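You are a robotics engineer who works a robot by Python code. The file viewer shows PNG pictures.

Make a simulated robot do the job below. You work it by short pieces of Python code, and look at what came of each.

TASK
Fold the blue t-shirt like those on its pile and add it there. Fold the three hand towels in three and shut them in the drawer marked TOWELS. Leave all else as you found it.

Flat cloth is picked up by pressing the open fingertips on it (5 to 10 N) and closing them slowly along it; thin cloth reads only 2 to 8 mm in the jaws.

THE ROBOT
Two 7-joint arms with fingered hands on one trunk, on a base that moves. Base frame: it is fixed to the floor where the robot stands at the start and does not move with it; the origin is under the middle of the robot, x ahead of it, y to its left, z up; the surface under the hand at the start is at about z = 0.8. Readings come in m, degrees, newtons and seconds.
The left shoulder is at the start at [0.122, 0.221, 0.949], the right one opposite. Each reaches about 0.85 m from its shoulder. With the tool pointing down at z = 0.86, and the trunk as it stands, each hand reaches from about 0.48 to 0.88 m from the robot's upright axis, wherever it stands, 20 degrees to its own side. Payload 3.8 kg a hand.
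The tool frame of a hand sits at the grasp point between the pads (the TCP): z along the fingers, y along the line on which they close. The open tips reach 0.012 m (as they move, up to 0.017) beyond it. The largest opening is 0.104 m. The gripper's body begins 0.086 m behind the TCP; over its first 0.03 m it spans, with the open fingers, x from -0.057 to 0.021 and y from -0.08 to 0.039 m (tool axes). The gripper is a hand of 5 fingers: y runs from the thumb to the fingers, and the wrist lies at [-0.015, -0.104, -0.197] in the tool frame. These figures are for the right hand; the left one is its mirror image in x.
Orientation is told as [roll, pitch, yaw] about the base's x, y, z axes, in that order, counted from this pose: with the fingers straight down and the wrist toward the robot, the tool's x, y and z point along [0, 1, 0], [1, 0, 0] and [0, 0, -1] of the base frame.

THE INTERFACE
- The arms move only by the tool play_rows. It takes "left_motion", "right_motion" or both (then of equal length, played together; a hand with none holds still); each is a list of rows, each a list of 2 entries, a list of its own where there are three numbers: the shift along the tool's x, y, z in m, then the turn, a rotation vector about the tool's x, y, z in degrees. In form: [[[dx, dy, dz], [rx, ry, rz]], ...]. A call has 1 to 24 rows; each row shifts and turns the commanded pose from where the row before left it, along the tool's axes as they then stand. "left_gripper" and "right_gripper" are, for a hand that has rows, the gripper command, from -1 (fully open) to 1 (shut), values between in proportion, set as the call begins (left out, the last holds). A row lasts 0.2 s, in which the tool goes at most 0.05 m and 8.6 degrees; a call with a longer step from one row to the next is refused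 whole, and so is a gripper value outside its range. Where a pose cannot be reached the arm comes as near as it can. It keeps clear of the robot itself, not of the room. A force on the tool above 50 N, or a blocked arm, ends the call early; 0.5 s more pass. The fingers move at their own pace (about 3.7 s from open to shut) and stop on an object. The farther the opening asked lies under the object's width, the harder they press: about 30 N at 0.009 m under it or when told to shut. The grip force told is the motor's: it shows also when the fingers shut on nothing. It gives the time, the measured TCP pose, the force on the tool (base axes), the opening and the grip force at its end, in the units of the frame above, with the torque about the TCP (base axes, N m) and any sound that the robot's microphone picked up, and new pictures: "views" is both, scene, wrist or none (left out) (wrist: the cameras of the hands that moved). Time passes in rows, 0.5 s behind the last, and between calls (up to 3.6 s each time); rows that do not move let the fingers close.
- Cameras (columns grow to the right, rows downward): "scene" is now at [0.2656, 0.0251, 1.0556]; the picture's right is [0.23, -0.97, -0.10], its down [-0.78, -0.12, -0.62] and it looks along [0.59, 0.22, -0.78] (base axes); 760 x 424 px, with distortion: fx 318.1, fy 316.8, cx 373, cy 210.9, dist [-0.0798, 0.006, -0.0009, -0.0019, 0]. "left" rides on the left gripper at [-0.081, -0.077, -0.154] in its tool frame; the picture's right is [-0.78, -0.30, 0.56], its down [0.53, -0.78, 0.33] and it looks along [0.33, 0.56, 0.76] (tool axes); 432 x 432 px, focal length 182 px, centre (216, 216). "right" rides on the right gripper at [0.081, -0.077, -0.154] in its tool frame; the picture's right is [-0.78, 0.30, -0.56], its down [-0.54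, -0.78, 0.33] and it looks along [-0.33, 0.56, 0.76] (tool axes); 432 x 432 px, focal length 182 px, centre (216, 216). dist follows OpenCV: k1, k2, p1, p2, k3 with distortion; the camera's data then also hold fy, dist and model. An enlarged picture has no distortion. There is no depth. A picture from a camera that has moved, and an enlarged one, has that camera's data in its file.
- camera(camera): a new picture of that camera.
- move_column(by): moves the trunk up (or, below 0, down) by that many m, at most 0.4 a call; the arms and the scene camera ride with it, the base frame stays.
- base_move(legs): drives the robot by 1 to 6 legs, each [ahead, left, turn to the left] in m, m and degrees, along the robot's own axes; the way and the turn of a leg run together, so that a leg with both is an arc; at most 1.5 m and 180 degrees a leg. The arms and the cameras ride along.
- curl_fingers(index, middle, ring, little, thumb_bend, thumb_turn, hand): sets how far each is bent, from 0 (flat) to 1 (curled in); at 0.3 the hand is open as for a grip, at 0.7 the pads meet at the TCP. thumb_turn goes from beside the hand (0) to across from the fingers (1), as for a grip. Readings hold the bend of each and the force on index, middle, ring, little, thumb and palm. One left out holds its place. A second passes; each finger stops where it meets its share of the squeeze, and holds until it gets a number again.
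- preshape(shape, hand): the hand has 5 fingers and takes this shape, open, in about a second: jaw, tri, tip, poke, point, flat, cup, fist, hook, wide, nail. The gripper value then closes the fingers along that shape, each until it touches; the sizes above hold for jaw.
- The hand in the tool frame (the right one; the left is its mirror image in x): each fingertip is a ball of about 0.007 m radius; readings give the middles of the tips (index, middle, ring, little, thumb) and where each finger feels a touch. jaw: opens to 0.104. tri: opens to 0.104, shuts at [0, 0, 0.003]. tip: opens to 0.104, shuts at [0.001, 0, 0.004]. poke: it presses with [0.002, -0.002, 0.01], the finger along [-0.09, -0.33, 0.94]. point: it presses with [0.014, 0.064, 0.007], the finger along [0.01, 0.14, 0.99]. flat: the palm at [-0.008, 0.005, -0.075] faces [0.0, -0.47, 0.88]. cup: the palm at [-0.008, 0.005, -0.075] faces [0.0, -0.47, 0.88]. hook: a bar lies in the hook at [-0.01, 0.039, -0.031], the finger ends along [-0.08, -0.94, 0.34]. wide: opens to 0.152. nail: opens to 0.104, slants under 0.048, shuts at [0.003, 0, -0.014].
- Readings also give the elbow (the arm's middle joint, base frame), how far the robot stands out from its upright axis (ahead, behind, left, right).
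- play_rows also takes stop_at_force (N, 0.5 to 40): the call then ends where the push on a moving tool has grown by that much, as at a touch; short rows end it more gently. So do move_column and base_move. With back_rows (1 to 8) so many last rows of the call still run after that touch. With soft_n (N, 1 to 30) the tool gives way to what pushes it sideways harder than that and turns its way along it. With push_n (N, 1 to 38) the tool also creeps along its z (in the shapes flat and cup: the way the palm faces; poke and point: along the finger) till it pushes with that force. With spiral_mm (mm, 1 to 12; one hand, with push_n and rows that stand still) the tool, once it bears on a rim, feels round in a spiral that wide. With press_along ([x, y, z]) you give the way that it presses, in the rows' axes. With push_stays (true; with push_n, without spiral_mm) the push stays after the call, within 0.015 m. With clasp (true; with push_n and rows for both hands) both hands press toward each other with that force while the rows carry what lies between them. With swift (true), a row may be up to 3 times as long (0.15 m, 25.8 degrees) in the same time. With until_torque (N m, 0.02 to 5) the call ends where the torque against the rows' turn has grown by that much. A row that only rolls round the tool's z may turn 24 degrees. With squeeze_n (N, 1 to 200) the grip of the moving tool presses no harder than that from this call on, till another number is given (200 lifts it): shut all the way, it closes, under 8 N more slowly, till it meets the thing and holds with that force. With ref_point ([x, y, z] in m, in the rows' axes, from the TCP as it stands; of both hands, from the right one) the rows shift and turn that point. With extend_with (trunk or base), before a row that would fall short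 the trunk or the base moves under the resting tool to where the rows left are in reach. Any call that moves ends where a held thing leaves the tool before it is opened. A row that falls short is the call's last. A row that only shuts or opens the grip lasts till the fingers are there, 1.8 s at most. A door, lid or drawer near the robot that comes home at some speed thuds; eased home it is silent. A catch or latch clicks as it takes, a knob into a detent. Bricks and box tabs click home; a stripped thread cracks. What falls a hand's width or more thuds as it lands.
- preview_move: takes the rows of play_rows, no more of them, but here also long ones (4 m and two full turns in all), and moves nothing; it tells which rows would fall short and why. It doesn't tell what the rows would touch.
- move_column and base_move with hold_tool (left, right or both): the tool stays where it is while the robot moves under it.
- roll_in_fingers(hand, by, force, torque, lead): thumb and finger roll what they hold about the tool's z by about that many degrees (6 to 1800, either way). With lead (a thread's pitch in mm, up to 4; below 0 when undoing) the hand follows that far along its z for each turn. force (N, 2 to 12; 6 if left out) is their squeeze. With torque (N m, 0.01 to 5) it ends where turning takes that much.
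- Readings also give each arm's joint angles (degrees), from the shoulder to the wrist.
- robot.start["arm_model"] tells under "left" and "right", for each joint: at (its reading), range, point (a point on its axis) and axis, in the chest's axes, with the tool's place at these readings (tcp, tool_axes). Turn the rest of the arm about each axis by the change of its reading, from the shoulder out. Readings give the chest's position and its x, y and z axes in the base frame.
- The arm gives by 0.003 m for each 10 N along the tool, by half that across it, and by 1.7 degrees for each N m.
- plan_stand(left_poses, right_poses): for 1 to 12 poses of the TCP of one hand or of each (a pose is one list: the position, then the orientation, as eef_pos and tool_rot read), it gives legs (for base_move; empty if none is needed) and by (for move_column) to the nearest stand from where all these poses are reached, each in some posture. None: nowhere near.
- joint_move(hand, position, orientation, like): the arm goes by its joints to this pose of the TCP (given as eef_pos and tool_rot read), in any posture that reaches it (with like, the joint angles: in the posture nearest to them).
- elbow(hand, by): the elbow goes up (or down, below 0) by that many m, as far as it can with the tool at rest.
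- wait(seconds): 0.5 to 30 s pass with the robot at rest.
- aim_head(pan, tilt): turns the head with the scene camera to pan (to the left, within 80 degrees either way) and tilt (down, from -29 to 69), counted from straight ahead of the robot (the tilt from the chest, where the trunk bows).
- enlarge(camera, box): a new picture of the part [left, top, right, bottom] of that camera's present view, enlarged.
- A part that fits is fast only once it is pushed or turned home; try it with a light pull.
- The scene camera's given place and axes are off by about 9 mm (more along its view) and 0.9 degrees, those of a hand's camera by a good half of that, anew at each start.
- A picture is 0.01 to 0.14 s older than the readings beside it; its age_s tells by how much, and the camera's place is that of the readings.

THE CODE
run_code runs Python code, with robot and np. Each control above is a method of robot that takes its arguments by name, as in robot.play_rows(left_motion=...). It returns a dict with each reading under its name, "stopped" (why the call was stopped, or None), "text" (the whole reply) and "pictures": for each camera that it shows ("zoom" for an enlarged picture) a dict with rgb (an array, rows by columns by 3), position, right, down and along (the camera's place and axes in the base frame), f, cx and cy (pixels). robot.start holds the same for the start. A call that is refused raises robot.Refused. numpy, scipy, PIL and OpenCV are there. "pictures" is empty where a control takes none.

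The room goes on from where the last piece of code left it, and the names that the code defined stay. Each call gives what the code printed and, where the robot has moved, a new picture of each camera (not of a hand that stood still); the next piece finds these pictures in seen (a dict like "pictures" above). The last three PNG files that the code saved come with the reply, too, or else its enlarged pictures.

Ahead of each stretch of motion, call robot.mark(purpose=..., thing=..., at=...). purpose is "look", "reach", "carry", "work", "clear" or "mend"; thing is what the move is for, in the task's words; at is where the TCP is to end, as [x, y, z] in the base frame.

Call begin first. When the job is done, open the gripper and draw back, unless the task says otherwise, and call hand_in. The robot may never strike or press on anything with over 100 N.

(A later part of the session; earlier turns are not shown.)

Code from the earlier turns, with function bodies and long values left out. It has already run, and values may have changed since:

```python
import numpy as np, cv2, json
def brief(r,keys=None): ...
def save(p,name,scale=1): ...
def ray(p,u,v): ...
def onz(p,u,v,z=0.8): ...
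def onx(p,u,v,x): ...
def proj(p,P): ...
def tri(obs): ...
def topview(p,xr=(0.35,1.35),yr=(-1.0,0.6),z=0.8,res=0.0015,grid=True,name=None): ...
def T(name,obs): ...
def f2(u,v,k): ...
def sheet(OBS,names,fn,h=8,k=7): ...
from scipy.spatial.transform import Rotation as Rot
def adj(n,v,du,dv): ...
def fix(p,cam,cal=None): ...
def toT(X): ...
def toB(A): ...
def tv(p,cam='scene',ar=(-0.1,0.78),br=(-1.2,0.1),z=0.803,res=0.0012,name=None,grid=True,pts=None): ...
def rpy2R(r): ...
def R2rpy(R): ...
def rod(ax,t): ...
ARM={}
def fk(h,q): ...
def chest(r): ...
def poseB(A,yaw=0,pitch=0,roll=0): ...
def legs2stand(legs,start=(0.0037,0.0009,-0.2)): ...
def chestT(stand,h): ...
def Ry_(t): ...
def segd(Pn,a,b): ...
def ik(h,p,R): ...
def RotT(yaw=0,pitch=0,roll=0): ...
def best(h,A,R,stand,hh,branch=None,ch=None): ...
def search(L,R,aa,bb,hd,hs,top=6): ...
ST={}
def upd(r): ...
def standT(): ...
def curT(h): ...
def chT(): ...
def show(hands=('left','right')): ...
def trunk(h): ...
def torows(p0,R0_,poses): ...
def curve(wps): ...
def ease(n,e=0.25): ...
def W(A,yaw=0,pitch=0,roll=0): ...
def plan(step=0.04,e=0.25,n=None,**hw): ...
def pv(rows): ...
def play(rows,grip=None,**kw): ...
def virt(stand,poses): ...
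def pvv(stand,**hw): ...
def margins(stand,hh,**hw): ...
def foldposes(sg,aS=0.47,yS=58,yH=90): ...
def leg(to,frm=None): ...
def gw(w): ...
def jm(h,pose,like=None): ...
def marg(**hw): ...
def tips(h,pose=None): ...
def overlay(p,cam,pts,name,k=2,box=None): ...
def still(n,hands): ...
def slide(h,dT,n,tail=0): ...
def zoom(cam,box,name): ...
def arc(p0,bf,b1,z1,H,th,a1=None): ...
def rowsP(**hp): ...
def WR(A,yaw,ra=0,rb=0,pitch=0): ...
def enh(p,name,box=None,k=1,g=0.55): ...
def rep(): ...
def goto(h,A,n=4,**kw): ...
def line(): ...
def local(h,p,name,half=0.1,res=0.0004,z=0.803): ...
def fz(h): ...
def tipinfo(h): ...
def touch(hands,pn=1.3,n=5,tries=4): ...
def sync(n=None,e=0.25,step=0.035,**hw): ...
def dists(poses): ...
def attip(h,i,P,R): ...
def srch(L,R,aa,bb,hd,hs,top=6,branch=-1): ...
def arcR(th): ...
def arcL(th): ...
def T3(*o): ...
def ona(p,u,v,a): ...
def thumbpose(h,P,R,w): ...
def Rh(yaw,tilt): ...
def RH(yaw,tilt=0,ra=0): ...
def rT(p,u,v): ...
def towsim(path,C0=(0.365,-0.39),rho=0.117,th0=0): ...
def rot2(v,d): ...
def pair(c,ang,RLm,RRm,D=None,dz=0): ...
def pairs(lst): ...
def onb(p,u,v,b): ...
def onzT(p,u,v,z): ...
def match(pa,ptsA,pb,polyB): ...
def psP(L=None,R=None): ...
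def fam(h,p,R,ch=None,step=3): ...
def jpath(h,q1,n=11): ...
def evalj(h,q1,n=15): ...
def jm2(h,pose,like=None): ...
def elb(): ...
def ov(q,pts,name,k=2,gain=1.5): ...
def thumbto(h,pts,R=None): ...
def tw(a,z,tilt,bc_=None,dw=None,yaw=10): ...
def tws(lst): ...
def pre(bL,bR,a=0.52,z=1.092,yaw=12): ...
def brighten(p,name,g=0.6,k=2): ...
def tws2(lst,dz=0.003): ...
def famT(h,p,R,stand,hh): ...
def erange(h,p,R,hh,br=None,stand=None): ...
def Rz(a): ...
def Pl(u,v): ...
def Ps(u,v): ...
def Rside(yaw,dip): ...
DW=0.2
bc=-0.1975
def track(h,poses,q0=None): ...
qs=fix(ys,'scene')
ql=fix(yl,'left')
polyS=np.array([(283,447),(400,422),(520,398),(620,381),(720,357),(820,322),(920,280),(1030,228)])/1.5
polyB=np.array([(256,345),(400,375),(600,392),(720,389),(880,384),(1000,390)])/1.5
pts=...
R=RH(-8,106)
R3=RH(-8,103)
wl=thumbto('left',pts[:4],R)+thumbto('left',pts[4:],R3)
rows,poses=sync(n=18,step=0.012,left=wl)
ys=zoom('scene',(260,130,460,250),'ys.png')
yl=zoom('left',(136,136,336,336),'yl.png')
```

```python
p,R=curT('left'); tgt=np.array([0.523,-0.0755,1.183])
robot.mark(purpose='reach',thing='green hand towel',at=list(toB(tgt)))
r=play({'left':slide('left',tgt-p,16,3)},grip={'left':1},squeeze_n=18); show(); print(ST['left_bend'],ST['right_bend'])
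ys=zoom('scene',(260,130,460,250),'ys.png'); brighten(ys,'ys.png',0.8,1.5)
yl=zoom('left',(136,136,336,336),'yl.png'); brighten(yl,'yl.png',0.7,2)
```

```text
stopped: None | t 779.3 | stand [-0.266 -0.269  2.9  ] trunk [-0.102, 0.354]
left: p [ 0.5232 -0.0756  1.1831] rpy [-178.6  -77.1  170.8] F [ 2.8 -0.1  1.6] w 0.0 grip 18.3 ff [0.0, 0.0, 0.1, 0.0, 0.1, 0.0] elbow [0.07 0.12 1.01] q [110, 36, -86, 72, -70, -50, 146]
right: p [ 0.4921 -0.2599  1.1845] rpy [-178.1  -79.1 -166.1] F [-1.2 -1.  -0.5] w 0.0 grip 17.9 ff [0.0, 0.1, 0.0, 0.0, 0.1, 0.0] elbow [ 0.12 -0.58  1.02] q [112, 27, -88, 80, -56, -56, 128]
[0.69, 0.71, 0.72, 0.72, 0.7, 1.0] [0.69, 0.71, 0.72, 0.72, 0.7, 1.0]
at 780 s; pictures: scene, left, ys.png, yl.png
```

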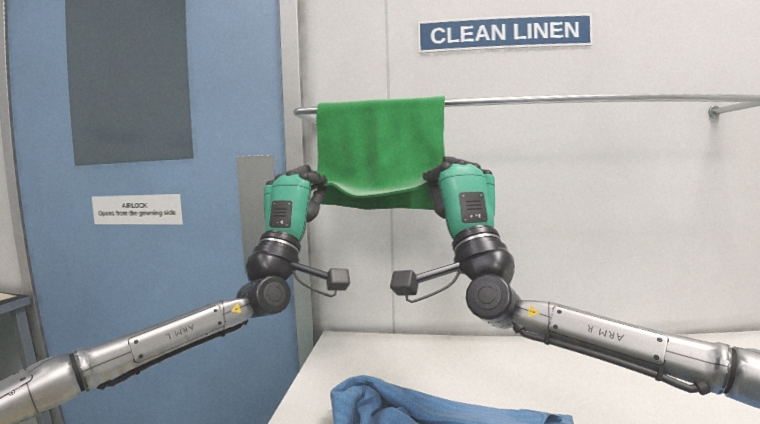

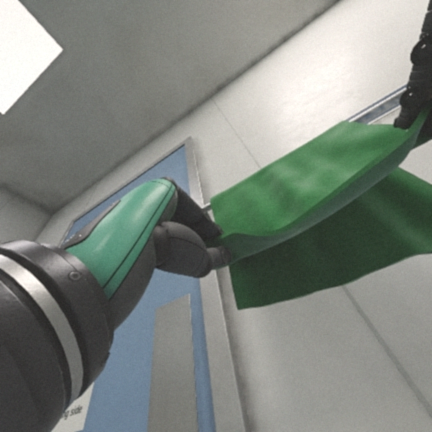

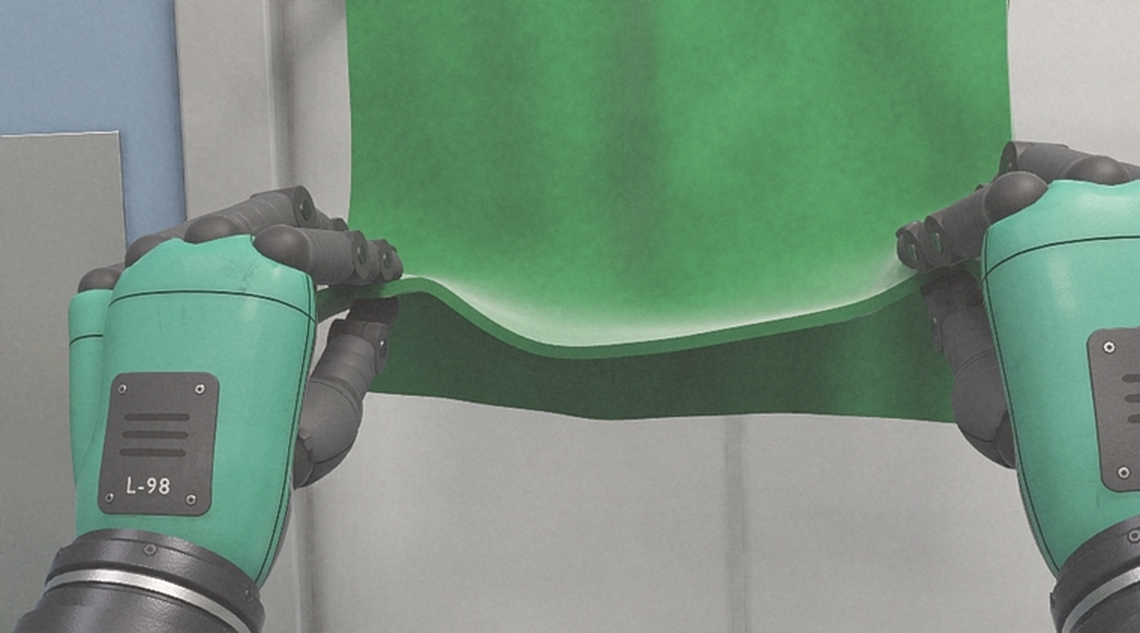

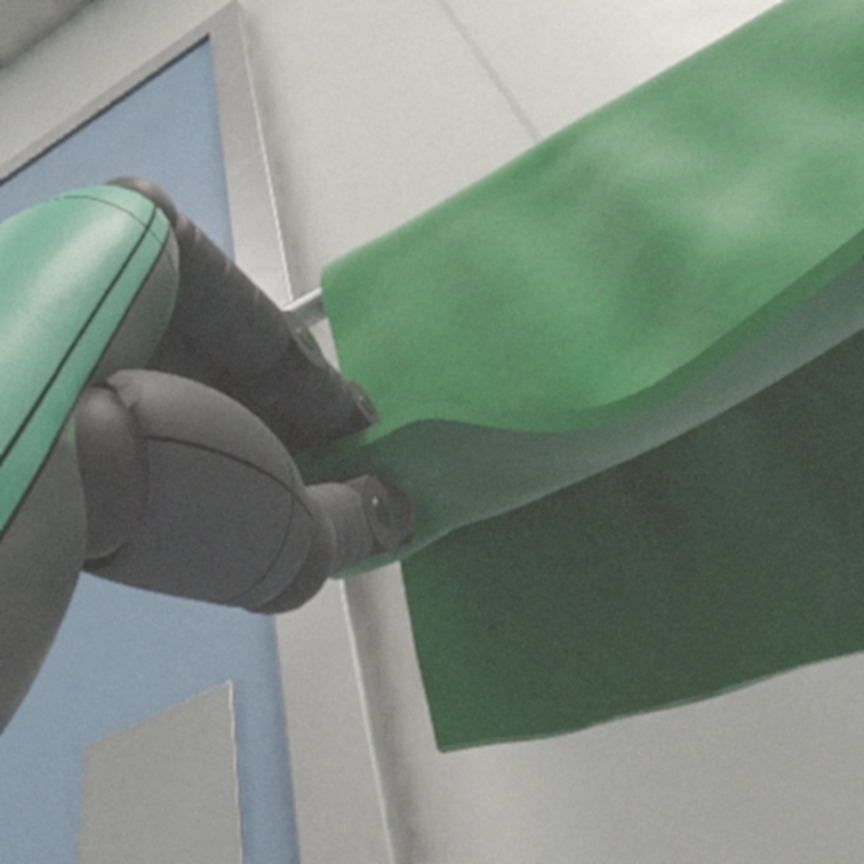

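```python
print(DW,bc)
bm=-0.168
wl=[(np.array([0.47,bm+0.096,1.235]),RH(-8,102)),(np.array([0.405,bm+0.099-0.003,1.315]),RH(-8,100))]
wr=[(np.array([0.462,bm-0.095,1.235]),RH(14,101)),(np.array([0.415,bm-0.099-0.003,1.315]),RH(13,100))]
rows,poses=sync(step=0.025,left=wl,right=wr)
print(len(rows['left']),pv(rows)['text'][:60])
for h in poses: print(h,track(h,poses[h]),erange(h,*poses[h][-1],0.04,-1))
# after the drive
s0=standT(); lay=(-0.545,-0.193,0)
for h in poses:
    p,R=poses[h][-1]; Rz_=Rot.from_euler('z',lay[2]-s0[2],degrees=True).as_matrix(); p2=np.r_[lay[:2],0]+Rz_@(p-np.r_[s0[:2],0]); print(h,p2.round(3),erange(h,p2,Rz_@R,0.25,-1,lay))
```

```text
0.2 -0.1975
8 every row is in reach
left fingertips at the last pose, as n
left {'margin': 28, 'q': [111, 38, -86, 75, -67, -50, 144], 'elbow_low': 1.015, 'dmax': 0.529} (0.45, 'low', [0.09, -0.04, 0.88], 'fwd', [0.09, -0.05, 0.88], 'best m', 45)
right {'margin': 45, 'q': [114, 27, -89, 81, -54, -56, 127], 'elbow_low': 1.027, 'dmax': 0.509} (0.47, 'low', [0.1, -0.38, 0.89], 'fwd', [0.13, -0.53, 0.95], 'best m', 51)
left [ 0.135 -0.03   1.315] (0.492, 'low', [-0.33, 0.02, 1.02], 'fwd', [-0.28, 0.16, 1.34], 'best m', 33)
right [ 0.135 -0.228  1.315] (0.51, 'low', [-0.32, -0.37, 1.04], 'fwd', [-0.25, -0.51, 1.28], 'best m', 47)
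at 780 s; pictures: scene
```

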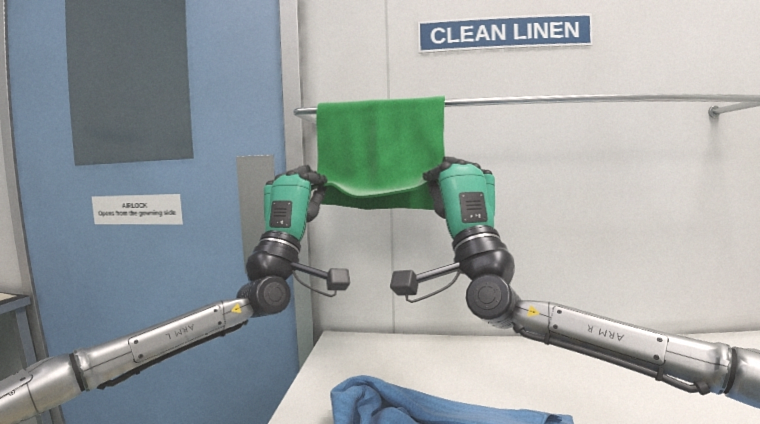

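```python
robot.mark(purpose='carry',thing='green hand towel',at=list(toB(np.array([0.135,-0.13,1.315]))))
r=play(rows); show()
if not r['stopped'] and min(elb_:=[toT(ST[h+'_elbow'])[2] for h in('left','right')])>0.97:
    r=upd(robot.base_move(legs=[leg(lay)])); show()
```

```text
stopped: None | t 782.4 | stand [-0.266 -0.269  2.9  ] trunk [-0.102, 0.354]
left: p [ 0.4047 -0.0725  1.3152] rpy [179.4 -80.1 172.4] F [ 2.9 -0.1  1.6] w 0.0 grip 18.2 ff [0.1, 0.1, 0.0, 0.0, 0.0, 0.0] elbow [0.01 0.18 1.06] q [124, 52, -80, 100, -36, -42, 116]
right: p [ 0.415  -0.2705  1.3149] rpy [ 178.9  -79.8 -165.7] F [-1.2 -1.3 -1. ] w 0.0 grip 18.2 ff [0.0, 0.0, 0.1, 0.1, 0.0, 0.0] elbow [ 0.1  -0.6   1.08] q [124, 32, -80, 94, -32, -54, 106]
stopped: None | t 785.1 | stand [-0.548 -0.196  0.   ] trunk [-0.103, 0.354]
left: p [ 0.1326 -0.0316  1.3143] rpy [179.5 -80.1 169.3] F [ 3.  -0.4  1.1] w 0.0 grip 17.6 ff [0.0, 0.1, 0.1, 0.1, 0.0, 0.1] elbow [-0.25  0.24  1.06] q [124, 52, -80, 100, -36, -42, 116]
right: p [ 0.1319 -0.2297  1.314 ] rpy [ 178.2  -80.1 -168. ] F [-1.2 -1.1 -0.8] w 0.0 grip 17.8 ff [0.0, 0.1, 0.0, 0.1, 0.0, 0.0] elbow [-0.2  -0.55  1.08] q [124, 32, -80, 94, -32, -55, 105]
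at 785 s; pictures: scene, right, left
```

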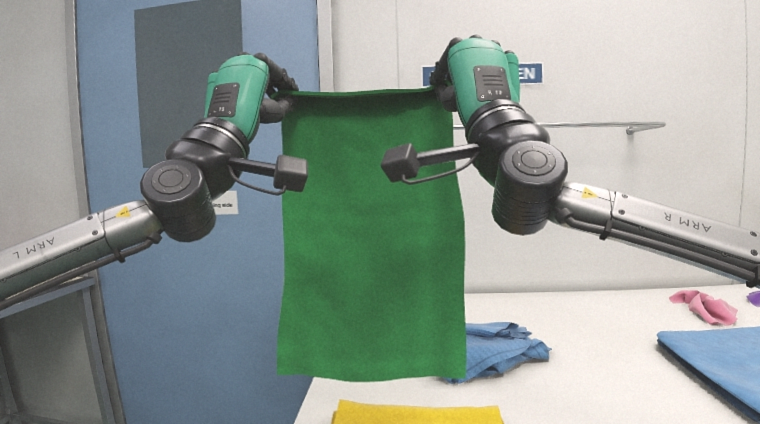

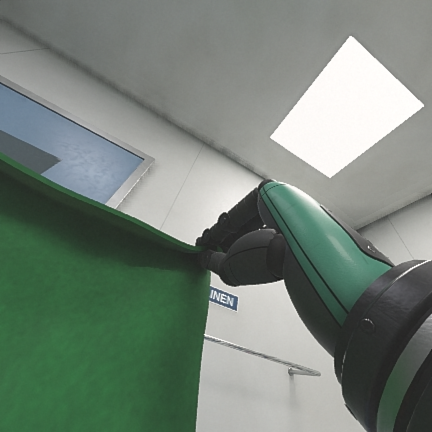

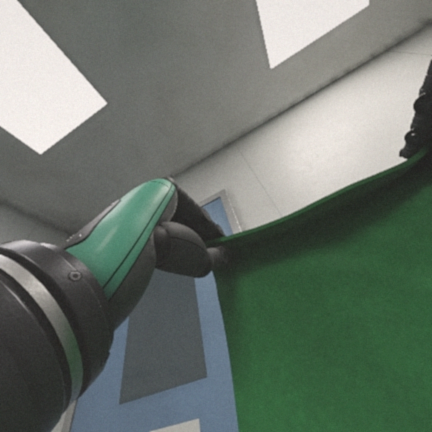

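```python
r=upd(robot.move_column(by=0.21,hold_tool='both')); show()
wl,wr=tws([(0.150,1.29,36)])
rows,poses=sync(step=0.03,left=wl,right=wr)
print(len(rows['left']),pv(rows)['text'][:300])
for h in poses: print(h,track(h,poses[h]),erange(h,*poses[h][-1],0.25,-1),erange(h,*poses[h][-1],0.25,1))
```

```text
stopped: None | t 793.3 | stand [-0.548 -0.196  0.   ] trunk [-0.313, 0.144]
left: p [ 0.1324 -0.0315  1.3136] rpy [179.1 -80.  169.9] F [ 2.9 -0.8  1. ] w 0.0 grip 18.0 ff [0.1, 0.1, 0.1, 0.0, 0.0, 0.0] elbow [-0.3   0.21  1.22] q [90, 45, -96, 88, -68, -62, 144]
right: p [ 0.1316 -0.2298  1.3132] rpy [ 178.   -80.1 -167.7] F [-1.1 -0.7 -0.6] w 0.0 grip 17.7 ff [0.1, 0.0, 0.1, 0.1, 0.0, 0.0] elbow [-0.25 -0.52  1.23] q [92, 27, -98, 82, -59, -68, 132]
10 every row is in reach
left fingertips at the last pose, as now bent (base frame): [[0.562, 0.129, 1.29], [0.561, 0.144, 1.288], [0.556, 0.16, 1.291], [0.551, 0.175, 1.302], [0.55, 0.133, 1.282]]
right fingertips at the last pose, as now bent (base frame): [[0.592, -0.053, 1.29], [0.599, -0.074, 1.28
left {'margin': 31, 'q': [89, 46, -93, 89, -66, -58, 141], 'elbow_low': 1.221, 'dmax': 0.507} (0.509, 'low', [-0.25, -0.02, 1.14], 'fwd', [-0.25, 0.07, 1.16], 'best m', 58) (0.509, 'low', [-0.25, 0.08, 1.16], 'fwd', [-0.25, 0.08, 1.16], 'best m', 39)
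right {'margin': 38, 'q': [122, 37, -109, 89, 36, -39, 80], 'elbow_low': 1.231, 'dmax': 0.506} (0.508, 'low', [-0.25, -0.38, 1.14], 'fwd', [-0.25, -0.46, 1.16], 'best m', 58) (0.508, 'low', [-0.25, -0.47, 1.16], 'fwd', [-0.25, -0.47, 1.16], 'best m', 39)
at 794 s; pictures: scene
```

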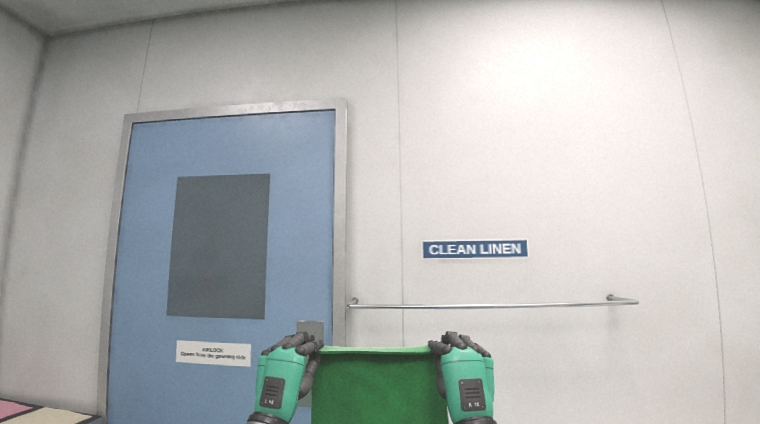

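```python
robot.mark(purpose='carry',thing='green hand towel',at=list(toB(np.array([0.15,-0.1975,1.29]))))
r=upd(robot.aim_head(pan=0,tilt=42))
rows,poses=sync(n=14,step=0.03,left=wl,right=wr)
r=play(rows); show()
robot.wait(seconds=1.0)
ps=robot.camera(camera='scene')['pictures']['scene']; brighten(ps,'ps.png',0.85,1.6)
```

```text
stopped: None | t 799.6 | stand [-0.548 -0.196  0.   ] trunk [-0.313, 0.144]
left: p [ 0.1495 -0.0978  1.2901] rpy [ -0.2 -36.  -10. ] F [ 0.7 -0.6  0.1] w 0.0 grip 18.6 ff [0.0, 0.0, 0.1, 0.1, 0.0, 0.0] elbow [-0.3   0.16  1.37] q [125, 33, -111, 82, 56, -39, 65]
right: p [ 0.1503 -0.2979  1.2897] rpy [  0.1 -36.2   9.8] F [-0.4  1.6  0.2] w 0.0 grip 18.1 ff [0.0, 0.0, 0.0, 0.0, 0.1, 0.0] elbow [-0.29 -0.56  1.35] q [121, 35, -106, 83, 54, -41, 62]
at 801 s; pictures: scene, right, left, ps.png
```

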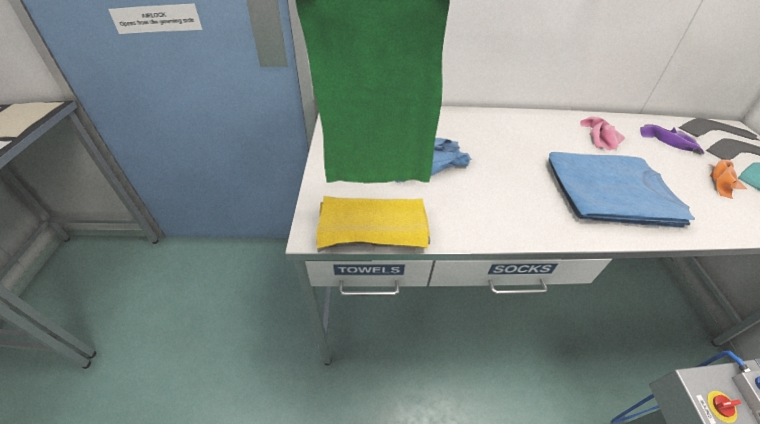

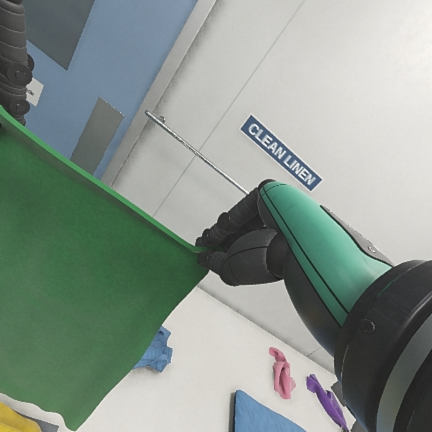

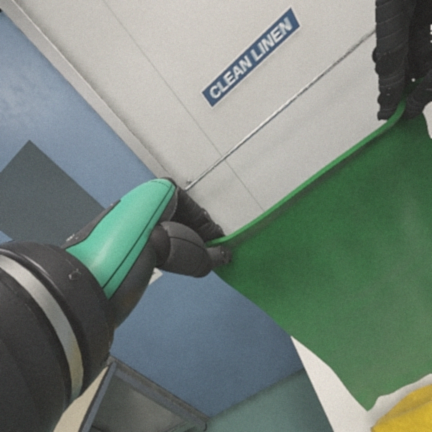

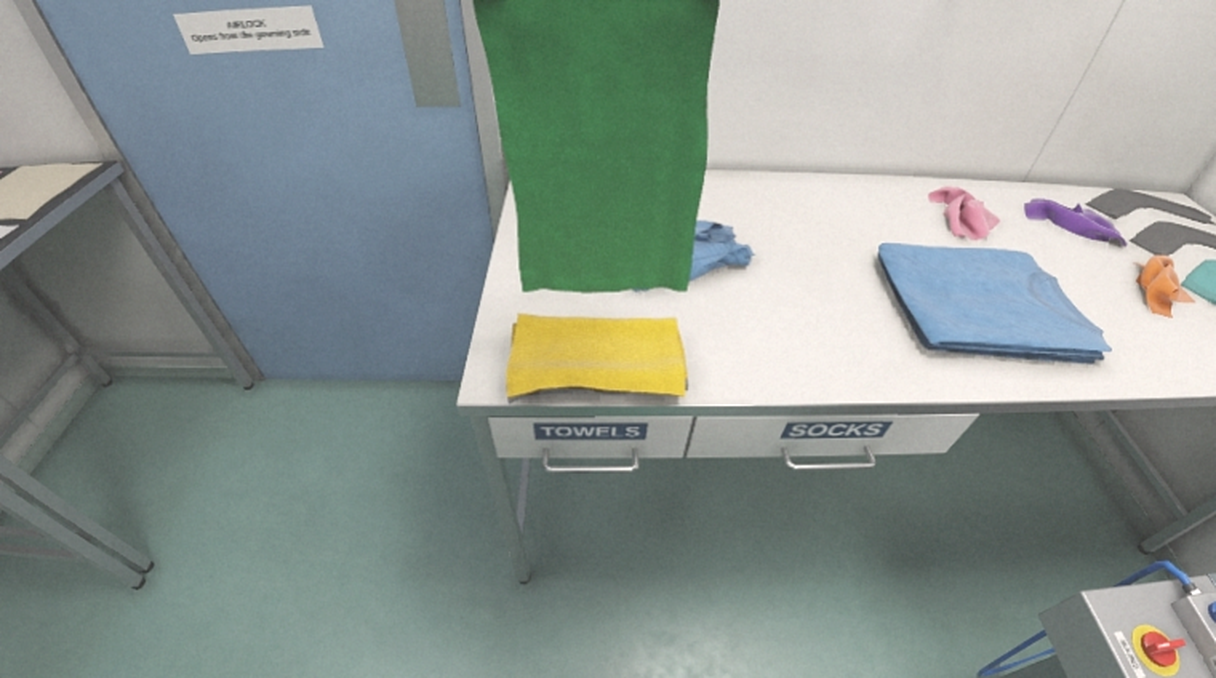

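```python
ys=zoom('scene',(290,160,460,260),'ys.png'); brighten(ys,'ys.png',0.8,1.5)
yl=zoom('left',(312,312,432,432),'yl.png'); brighten(yl,'yl.png',0.8,1.5)
yr=zoom('right',(0,312,120,432),'yr.png'); brighten(yr,'yr.png',0.8,1.5)
qs=fix(ys,'scene'); ql=fix(yl,'left'); qr=fix(yr,'right')
```

```text
at 801 s; pictures: ys.png, yl.png, yr.png
```

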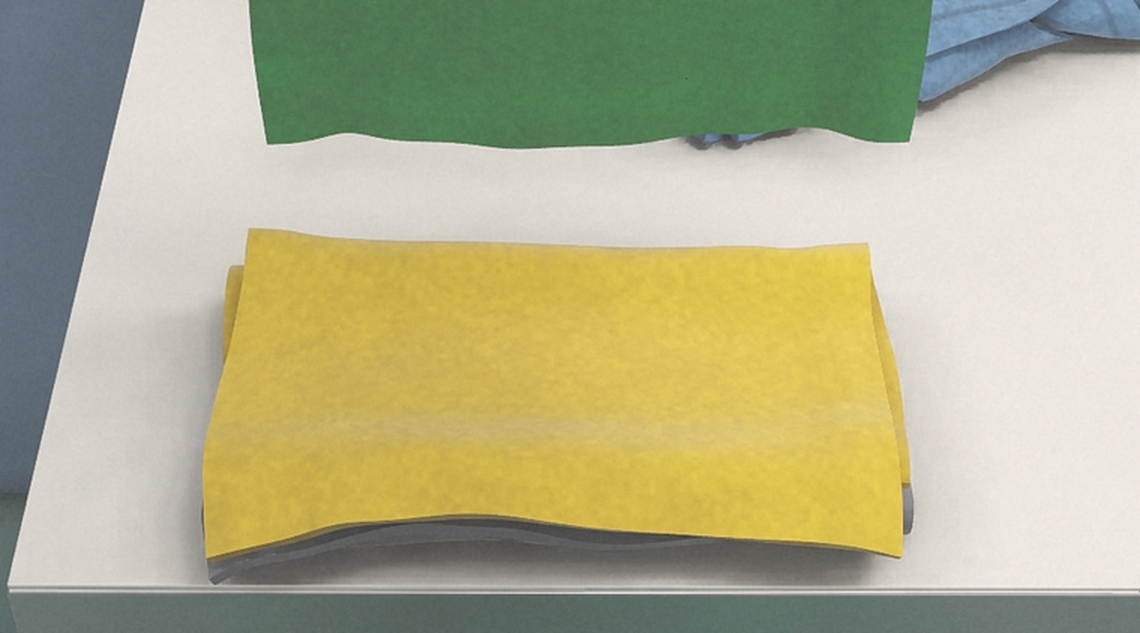

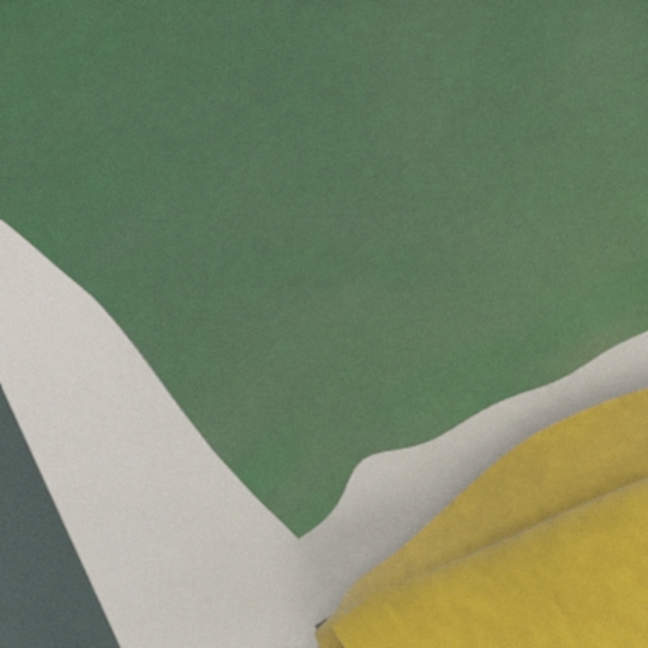

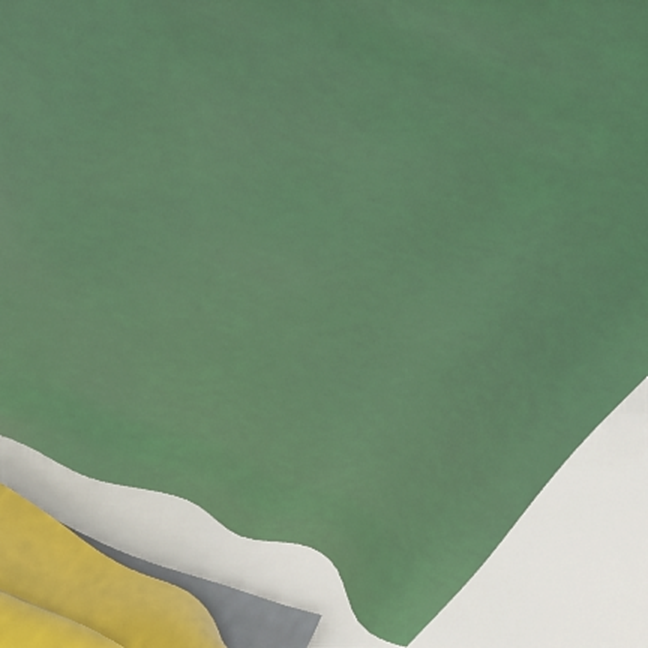

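```python
k=1.5
print('green L',T3((qs,268/k,144/k),(ql,299/k,538/k)))
print('green R',T3((qs,910/k,142/k),(qr,408/k,646/k)))
print('yellow far L',T3((qs,248/k,229/k),(ql,330/k,625/k)))
for z in (0.83,0.84,0.85,0.86):
    print(z,[onzT(qs,u/k,v/k,z).round(3).tolist() for u,v in [(248,229),(560,244),(868,244),(208,557),(500,515),(902,555)]])
polyS=np.array([(248,229),(340,238),(560,244),(760,247),(868,244)])/k
match(ql,[(400/k,585/k),(500/k,542/k),(640/k,482/k)],qs,polyS)
match(qr,[(5/k,593/k),(60/k,615/k),(120/k,645/k)],qs,polyS)
print(); match(ql,[(430/k,520/k),(535/k,435/k),(640/k,392/k)],qs,polyS)
match(qr,[(5/k,485/k),(110/k,560/k),(190/k,595/k)],qs,polyS)
```

```text
green L (array([ 0.1489, -0.0868,  0.8806]), [0.0004, 0.0004])
green R (array([ 0.1335, -0.3297,  0.8963]), [0.0009, 0.0009])
yellow far L (array([ 0.144 , -0.0759,  0.841 ]), [0.0005, 0.0005])
0.83 [[0.156, -0.073, 0.83], [0.148, -0.199, 0.83], [0.149, -0.323, 0.83], [-0.011, -0.076, 0.83], [0.008, -0.177, 0.83], [-0.01, -0.316, 0.83]]
0.84 [[0.145, -0.075, 0.84], [0.137, -0.199, 0.84], [0.138, -0.321, 0.84], [-0.019, -0.078, 0.84], [-0.001, -0.177, 0.84], [-0.018, -0.314, 0.84]]
0.85 [[0.134, -0.077, 0.85], [0.126, -0.199, 0.85], [0.127, -0.318, 0.85], [-0.027, -0.08, 0.85], [-0.009, -0.177, 0.85], [-0.025, -0.311, 0.85]]
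0.86 [[0.123, -0.079, 0.86], [0.116, -0.198, 0.86], [0.117, -0.316, 0.86], [-0.035, -0.082, 0.86], [-0.017, -0.177, 0.86], [-0.033, -0.309, 0.86]]
(266.6666666666667, 390.0) [211. 157.] (array([ 0.1481, -0.1016,  0.8338]), [0.0003, 0.0003])
(333.3333333333333, 361.3333333333333) [263. 160.] (array([ 0.1486, -0.1338,  0.8317]), [0.0009, 0.0009])
(426.6666666666667, 321.3333333333333) [343. 162.] (array([ 0.1493, -0.1801,  0.8294]), [0.0005, 0.0005])
(3.3333333333333335, 395.3333333333333) [423. 163.] (array([ 0.1313, -0.2283,  0.845 ]), [0.0004, 0.0004])
(40.0, 410.0) [451. 164.] (array([ 0.1313, -0.2446,  0.8449]), [0.0003, 0.0003])
(80.0, 430.0) [484. 164.] (array([ 0.1298, -0.2638,  0.846 ]), [0.0002, 0.0002])

(286.6666666666667, 346.6666666666667) [245. 159.] (array([ 0.1625, -0.1204,  0.8191]), [0.0, 0.0])
(356.6666666666667, 290.0) [318. 161.] (array([ 0.174 , -0.1652,  0.8071]), [0.0002, 0.0002])
(426.6666666666667, 261.3333333333333) [373. 163.] (array([ 0.1731, -0.2003,  0.8071]), [0.0006, 0.0006])
(3.3333333333333335, 323.3333333333333) [384. 163.] (array([ 0.1561, -0.2064,  0.8224]), [0.0004, 0.0004])
(73.33333333333333, 373.3333333333333) [451. 164.] (array([ 0.1483, -0.2464,  0.8292]), [0.0004, 0.0004])
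(126.66666666666667, 396.6666666666667) [496. 164.] (array([ 0.1476, -0.273 ,  0.8294]), [0.0002, 0.0002])
at 801 s; pictures: none, as the robot has not moved
```

```python
bc=-0.187; DW=0.2
def twz(lst,dz=0.005):
    wl,wr=tws(lst); return [(p+[0,0,dz],R) for p,R in wl],[(p-[0,0,dz],R) for p,R in wr]
wl,wr=twz([(0.150,1.256,35),(0.143,1.239,35),(0.115,1.225,35),(0.064,1.191,35),(0.002,1.128,35)])
rows,poses=sync(step=0.013,left=wl,right=wr)
print(len(rows['left'])); 
for h in poses: print(h,track(h,poses[h]))
robot.mark(purpose='work',thing='green hand towel',at=list(toB(np.array([0.002,bc,1.128]))))
r=play(rows); show()
ys=zoom('scene',(270,140,480,280),'ys.png'); brighten(ys,'ys.png',0.8,1.5); qs=fix(ys,'scene')
```

```text
19
left {'margin': 19, 'q': [125, 51, -125, 125, 20, -53, 100], 'elbow_low': 1.333, 'dmax': 0.506}
right {'margin': 20, 'q': [111, 52, -112, 124, 19, -58, 94], 'elbow_low': 1.293, 'dmax': 0.505}
stopped: None | t 805.0 | stand [-0.548 -0.196  0.   ] trunk [-0.313, 0.144]
left: p [ 0.0018 -0.087   1.1331] rpy [  0.3 -35.  -10.1] F [ 0.7 -0.9  0.1] w 0.0 grip 17.9 ff [0.1, 0.1, 0.0, 0.1, 0.1, 0.0] elbow [-0.34  0.25  1.3 ] q [116, 54, -115, 125, 21, -56, 93]
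right: p [ 0.0013 -0.2884  1.1238] rpy [  0.2 -35.2  10.3] F [-0.6  1.4  0.5] w 0.0 grip 17.9 ff [0.0, 0.0, 0.0, 0.1, 0.1, 0.0] elbow [-0.33 -0.63  1.28] q [110, 53, -110, 125, 18, -58, 92]
at 805 s; pictures: scene, right, left, ys.png
```

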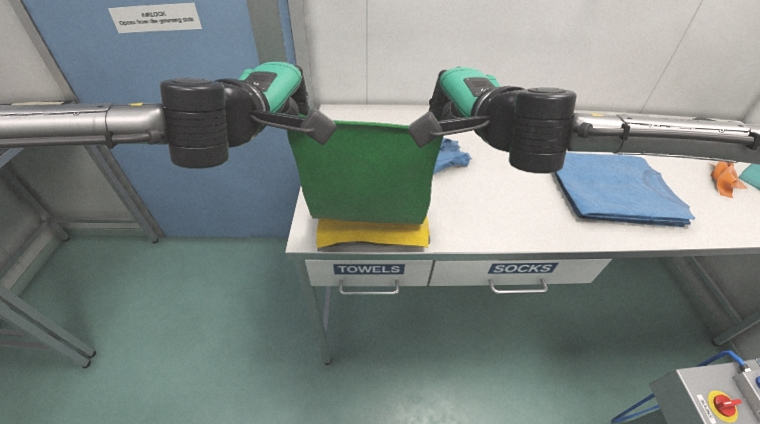

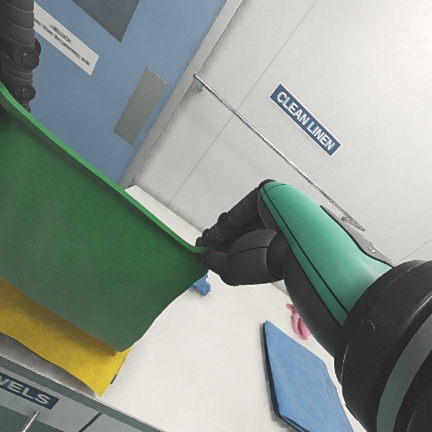

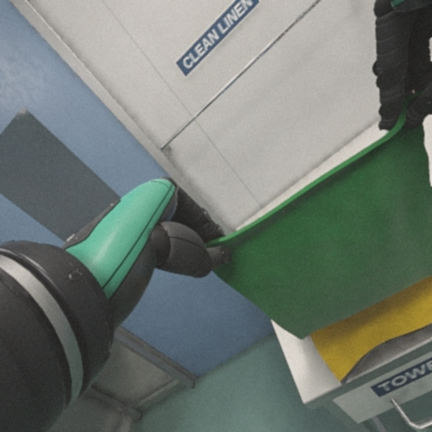

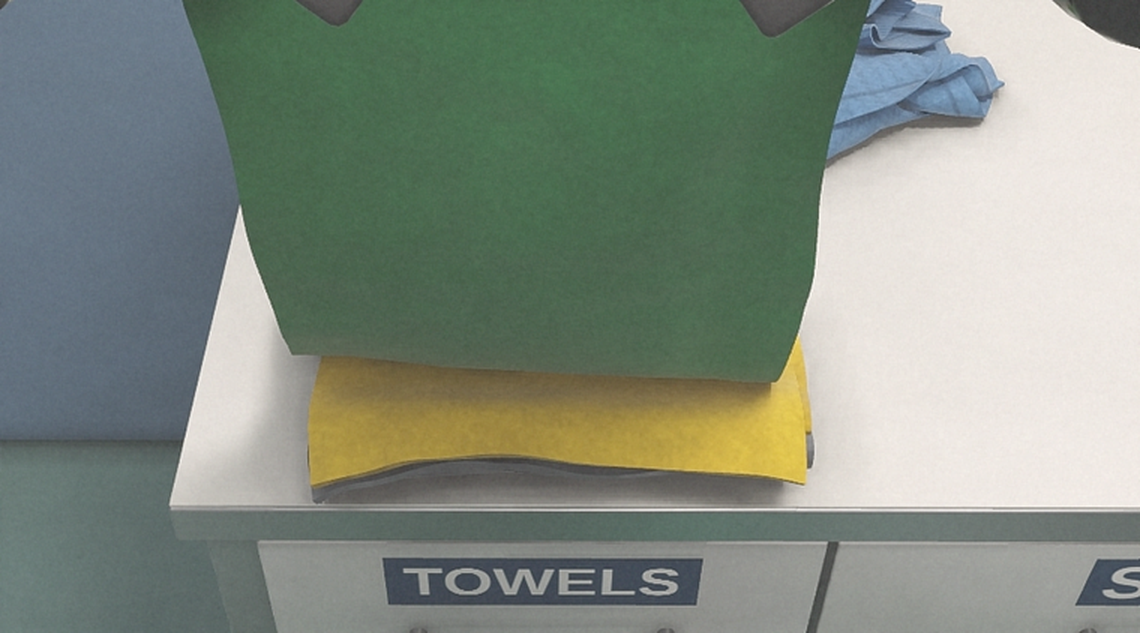

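```python
k=1.5
for z in (0.845,0.855,0.865):
    print(z,[onzT(qs,u/k,v/k,z).round(3).tolist() for u,v in [(291,353),(520,369),(777,381)]])
sl=fix(seen['left'],'left'); sr=fix(seen['right'],'right')
print(T3((qs,291/k,353/k),(sl,302,338)),T3((qs,777/k,381/k),(sr,121,351)))
```

```text
0.845 [[0.062, -0.059, 0.845], [0.051, -0.176, 0.845], [0.044, -0.307, 0.845]]
0.855 [[0.053, -0.061, 0.855], [0.042, -0.177, 0.855], [0.035, -0.304, 0.855]]
0.865 [[0.043, -0.064, 0.865], [0.033, -0.177, 0.865], [0.026, -0.302, 0.865]]
(array([ 0.0742, -0.0546,  0.8322]), [0.0012, 0.0012]) (array([ 0.0336, -0.3039,  0.8562]), [0.0001, 0.0001])
at 805 s; pictures: none, as the robot has not moved
```

```python
bc=-0.192
wl,wr=twz([(0.002,1.122,35),(0.033,1.104,35),(0.088,1.053,33),(0.143,0.999,30)],dz=-0.002)
rows,poses=sync(step=0.013,left=wl,right=wr)
for h in poses: print(h,track(h,poses[h]))
robot.mark(purpose='work',thing='green hand towel',at=list(toB(np.array([0.143,bc,0.999]))))
r=play(rows); show()
ys=zoom('scene',(270,140,480,280),'ys.png'); brighten(ys,'ys.png',0.8,1.5); qs=fix(ys,'scene')
```

```text
left {'margin': 19, 'q': [114, 54, -113, 125, 20, -56, 92], 'elbow_low': 1.224, 'dmax': 0.504}
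right {'margin': 19, 'q': [112, 53, -113, 125, 19, -57, 94], 'elbow_low': 1.226, 'dmax': 0.504}
stopped: None | t 810.1 | stand [-0.548 -0.196  0.   ] trunk [-0.313, 0.144]
left: p [ 0.1425 -0.0932  0.9965] rpy [ -0.4 -30.   -9.9] F [ 0.5 -1.7 -0.1] w 0.0 grip 18.0 ff [0.0, 0.0, 0.1, 0.1, 0.1, 0.0] elbow [-0.26  0.16  1.25] q [98, 32, -118, 83, 13, -35, 101]
right: p [ 0.1424 -0.2927  1.0004] rpy [ -0.3 -29.9   9.8] F [-0.6  2.8  0.5] w 0.0 grip 18.3 ff [0.0, 0.1, 0.0, 0.0, 0.0, 0.0] elbow [-0.26 -0.55  1.24] q [96, 33, -114, 84, 15, -37, 95]
at 811 s; pictures: scene, right, left, ys.png
```

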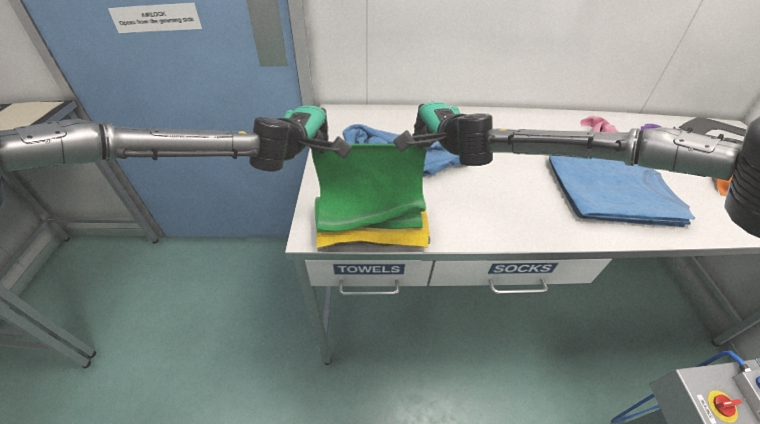

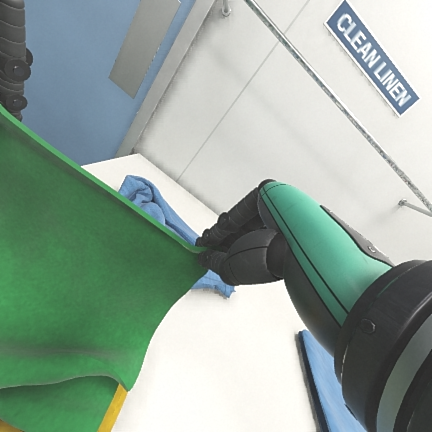

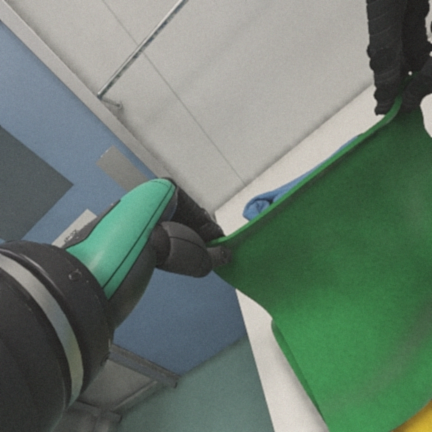

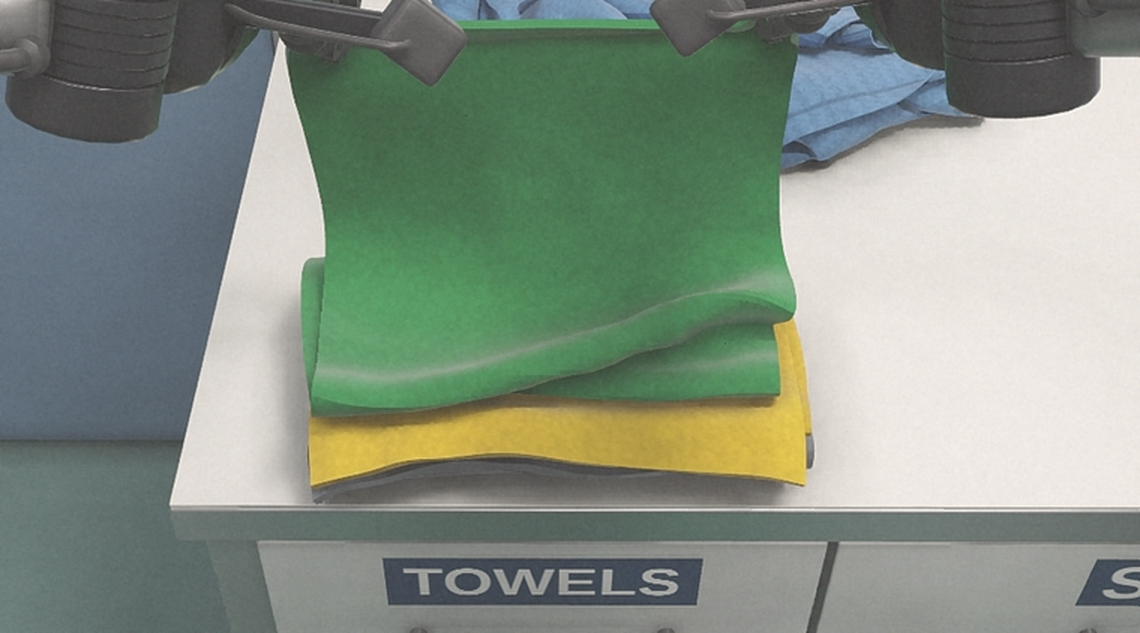

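```python
ys=zoom('scene',(370,190,440,240),'ys.png'); brighten(ys,'ys.png',0.7,1.5)
yr=zoom('right',(0,292,140,432),'yr.png'); brighten(yr,'yr.png',0.7,2)
yl=zoom('left',(252,272,412,432),'yl.png'); brighten(yl,'yl.png',0.7,2)
```

```text
at 811 s; pictures: ys.png, yr.png, yl.png
```

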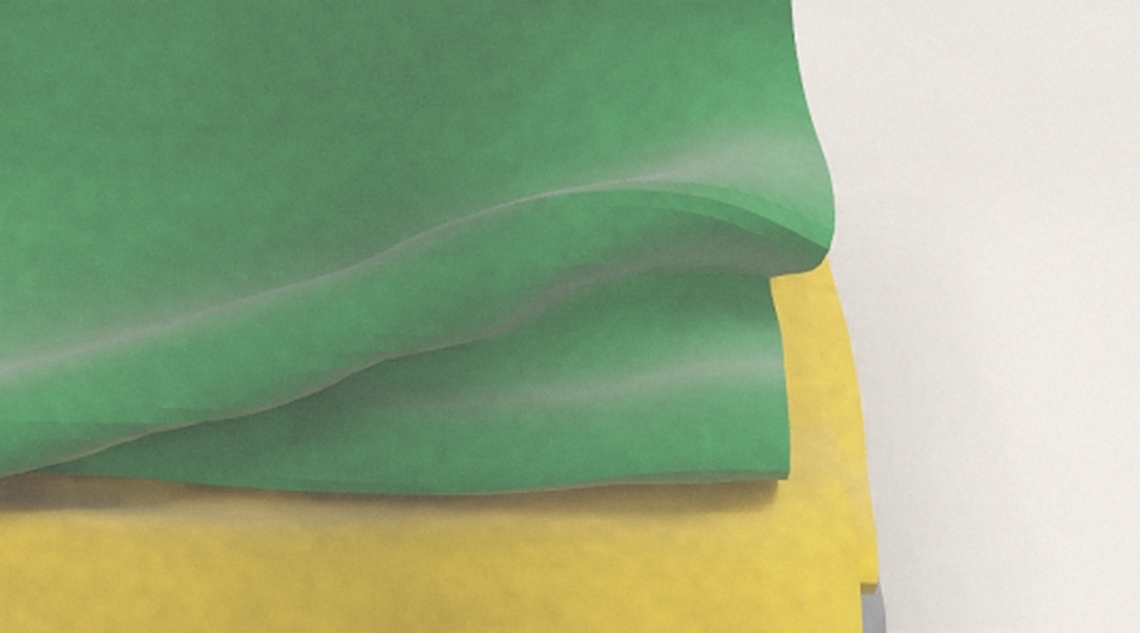

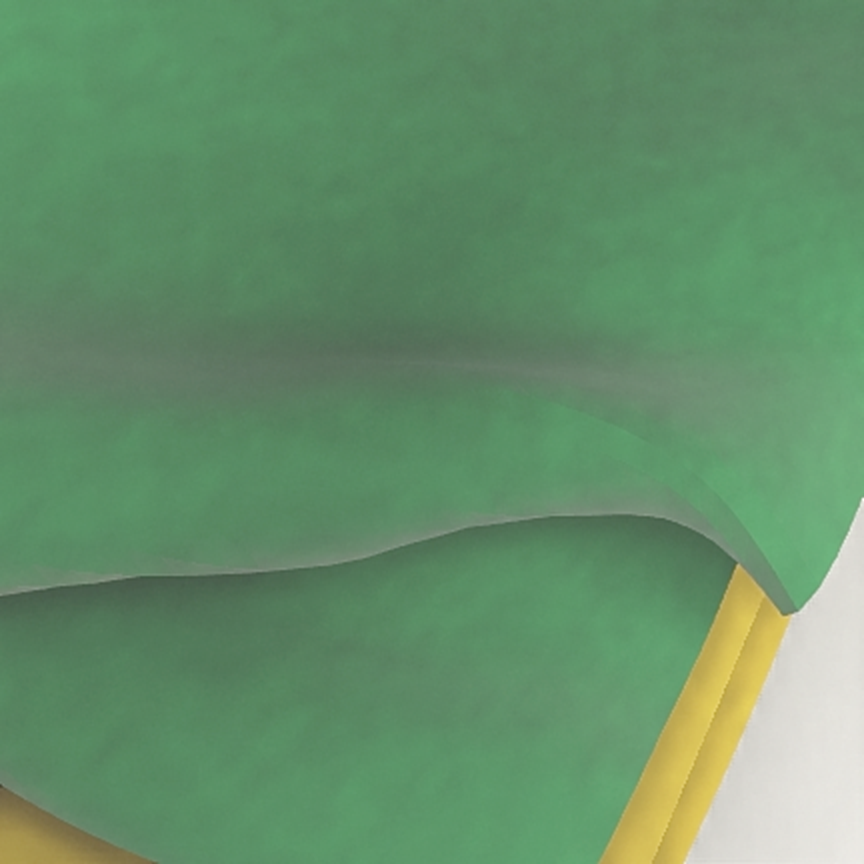

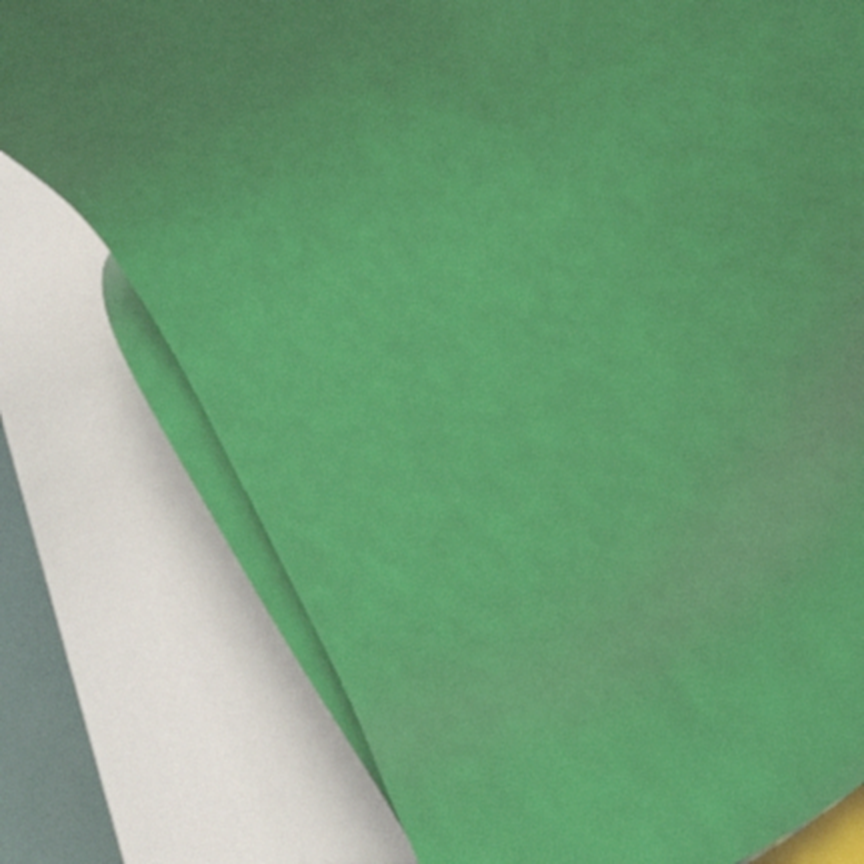

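```python
bc=-0.197
wl,wr=twz([(0.10,1.06,33),(0.07,1.125,35),(0.10,1.20,35),(0.138,1.252,35),(0.147,1.275,35)],dz=0.0)
rows,poses=sync(step=0.02,left=wl,right=wr)
for h in poses: print(h,track(h,poses[h]))
robot.mark(purpose='mend',thing='green hand towel',at=list(toB(np.array([0.147,bc,1.275]))))
r=play(rows); show()
robot.wait(seconds=1.0)
ys=zoom('scene',(290,160,460,260),'ys.png'); brighten(ys,'ys.png',0.8,1.5)
yl=zoom('left',(312,312,432,432),'yl.png'); brighten(yl,'yl.png',0.8,1.5)
yr=zoom('right',(0,312,120,432),'yr.png'); brighten(yr,'yr.png',0.8,1.5)
qs=fix(ys,'scene'); ql=fix(yl,'left'); qr=fix(yr,'right')
```

```text
left {'margin': 27, 'q': [116, 43, -120, 109, 20, -47, 98], 'elbow_low': 1.252, 'dmax': 0.503}
right {'margin': 31, 'q': [112, 45, -116, 109, 20, -47, 94], 'elbow_low': 1.242, 'dmax': 0.502}
stopped: None | t 814.3 | stand [-0.548 -0.196  0.   ] trunk [-0.313, 0.144]
left: p [ 0.1474 -0.0976  1.2754] rpy [  0.2 -34.8 -10.1] F [ 0.4 -0.4  0. ] w 0.0 grip 18.2 ff [0.0, 0.0, 0.1, 0.0, 0.1, 0.0] elbow [-0.3   0.16  1.37] q [126, 33, -114, 83, 56, -38, 67]
right: p [ 0.1472 -0.2966  1.2749] rpy [ -0.2 -34.6   9.9] F [-0.4  0.9  0. ] w 0.0 grip 18.2 ff [0.1, 0.1, 0.0, 0.0, 0.0, 0.0] elbow [-0.3  -0.56  1.36] q [123, 34, -109, 83, 56, -40, 64]
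at 818 s; pictures: scene, right, left, ys.png, yl.png, yr.png
```

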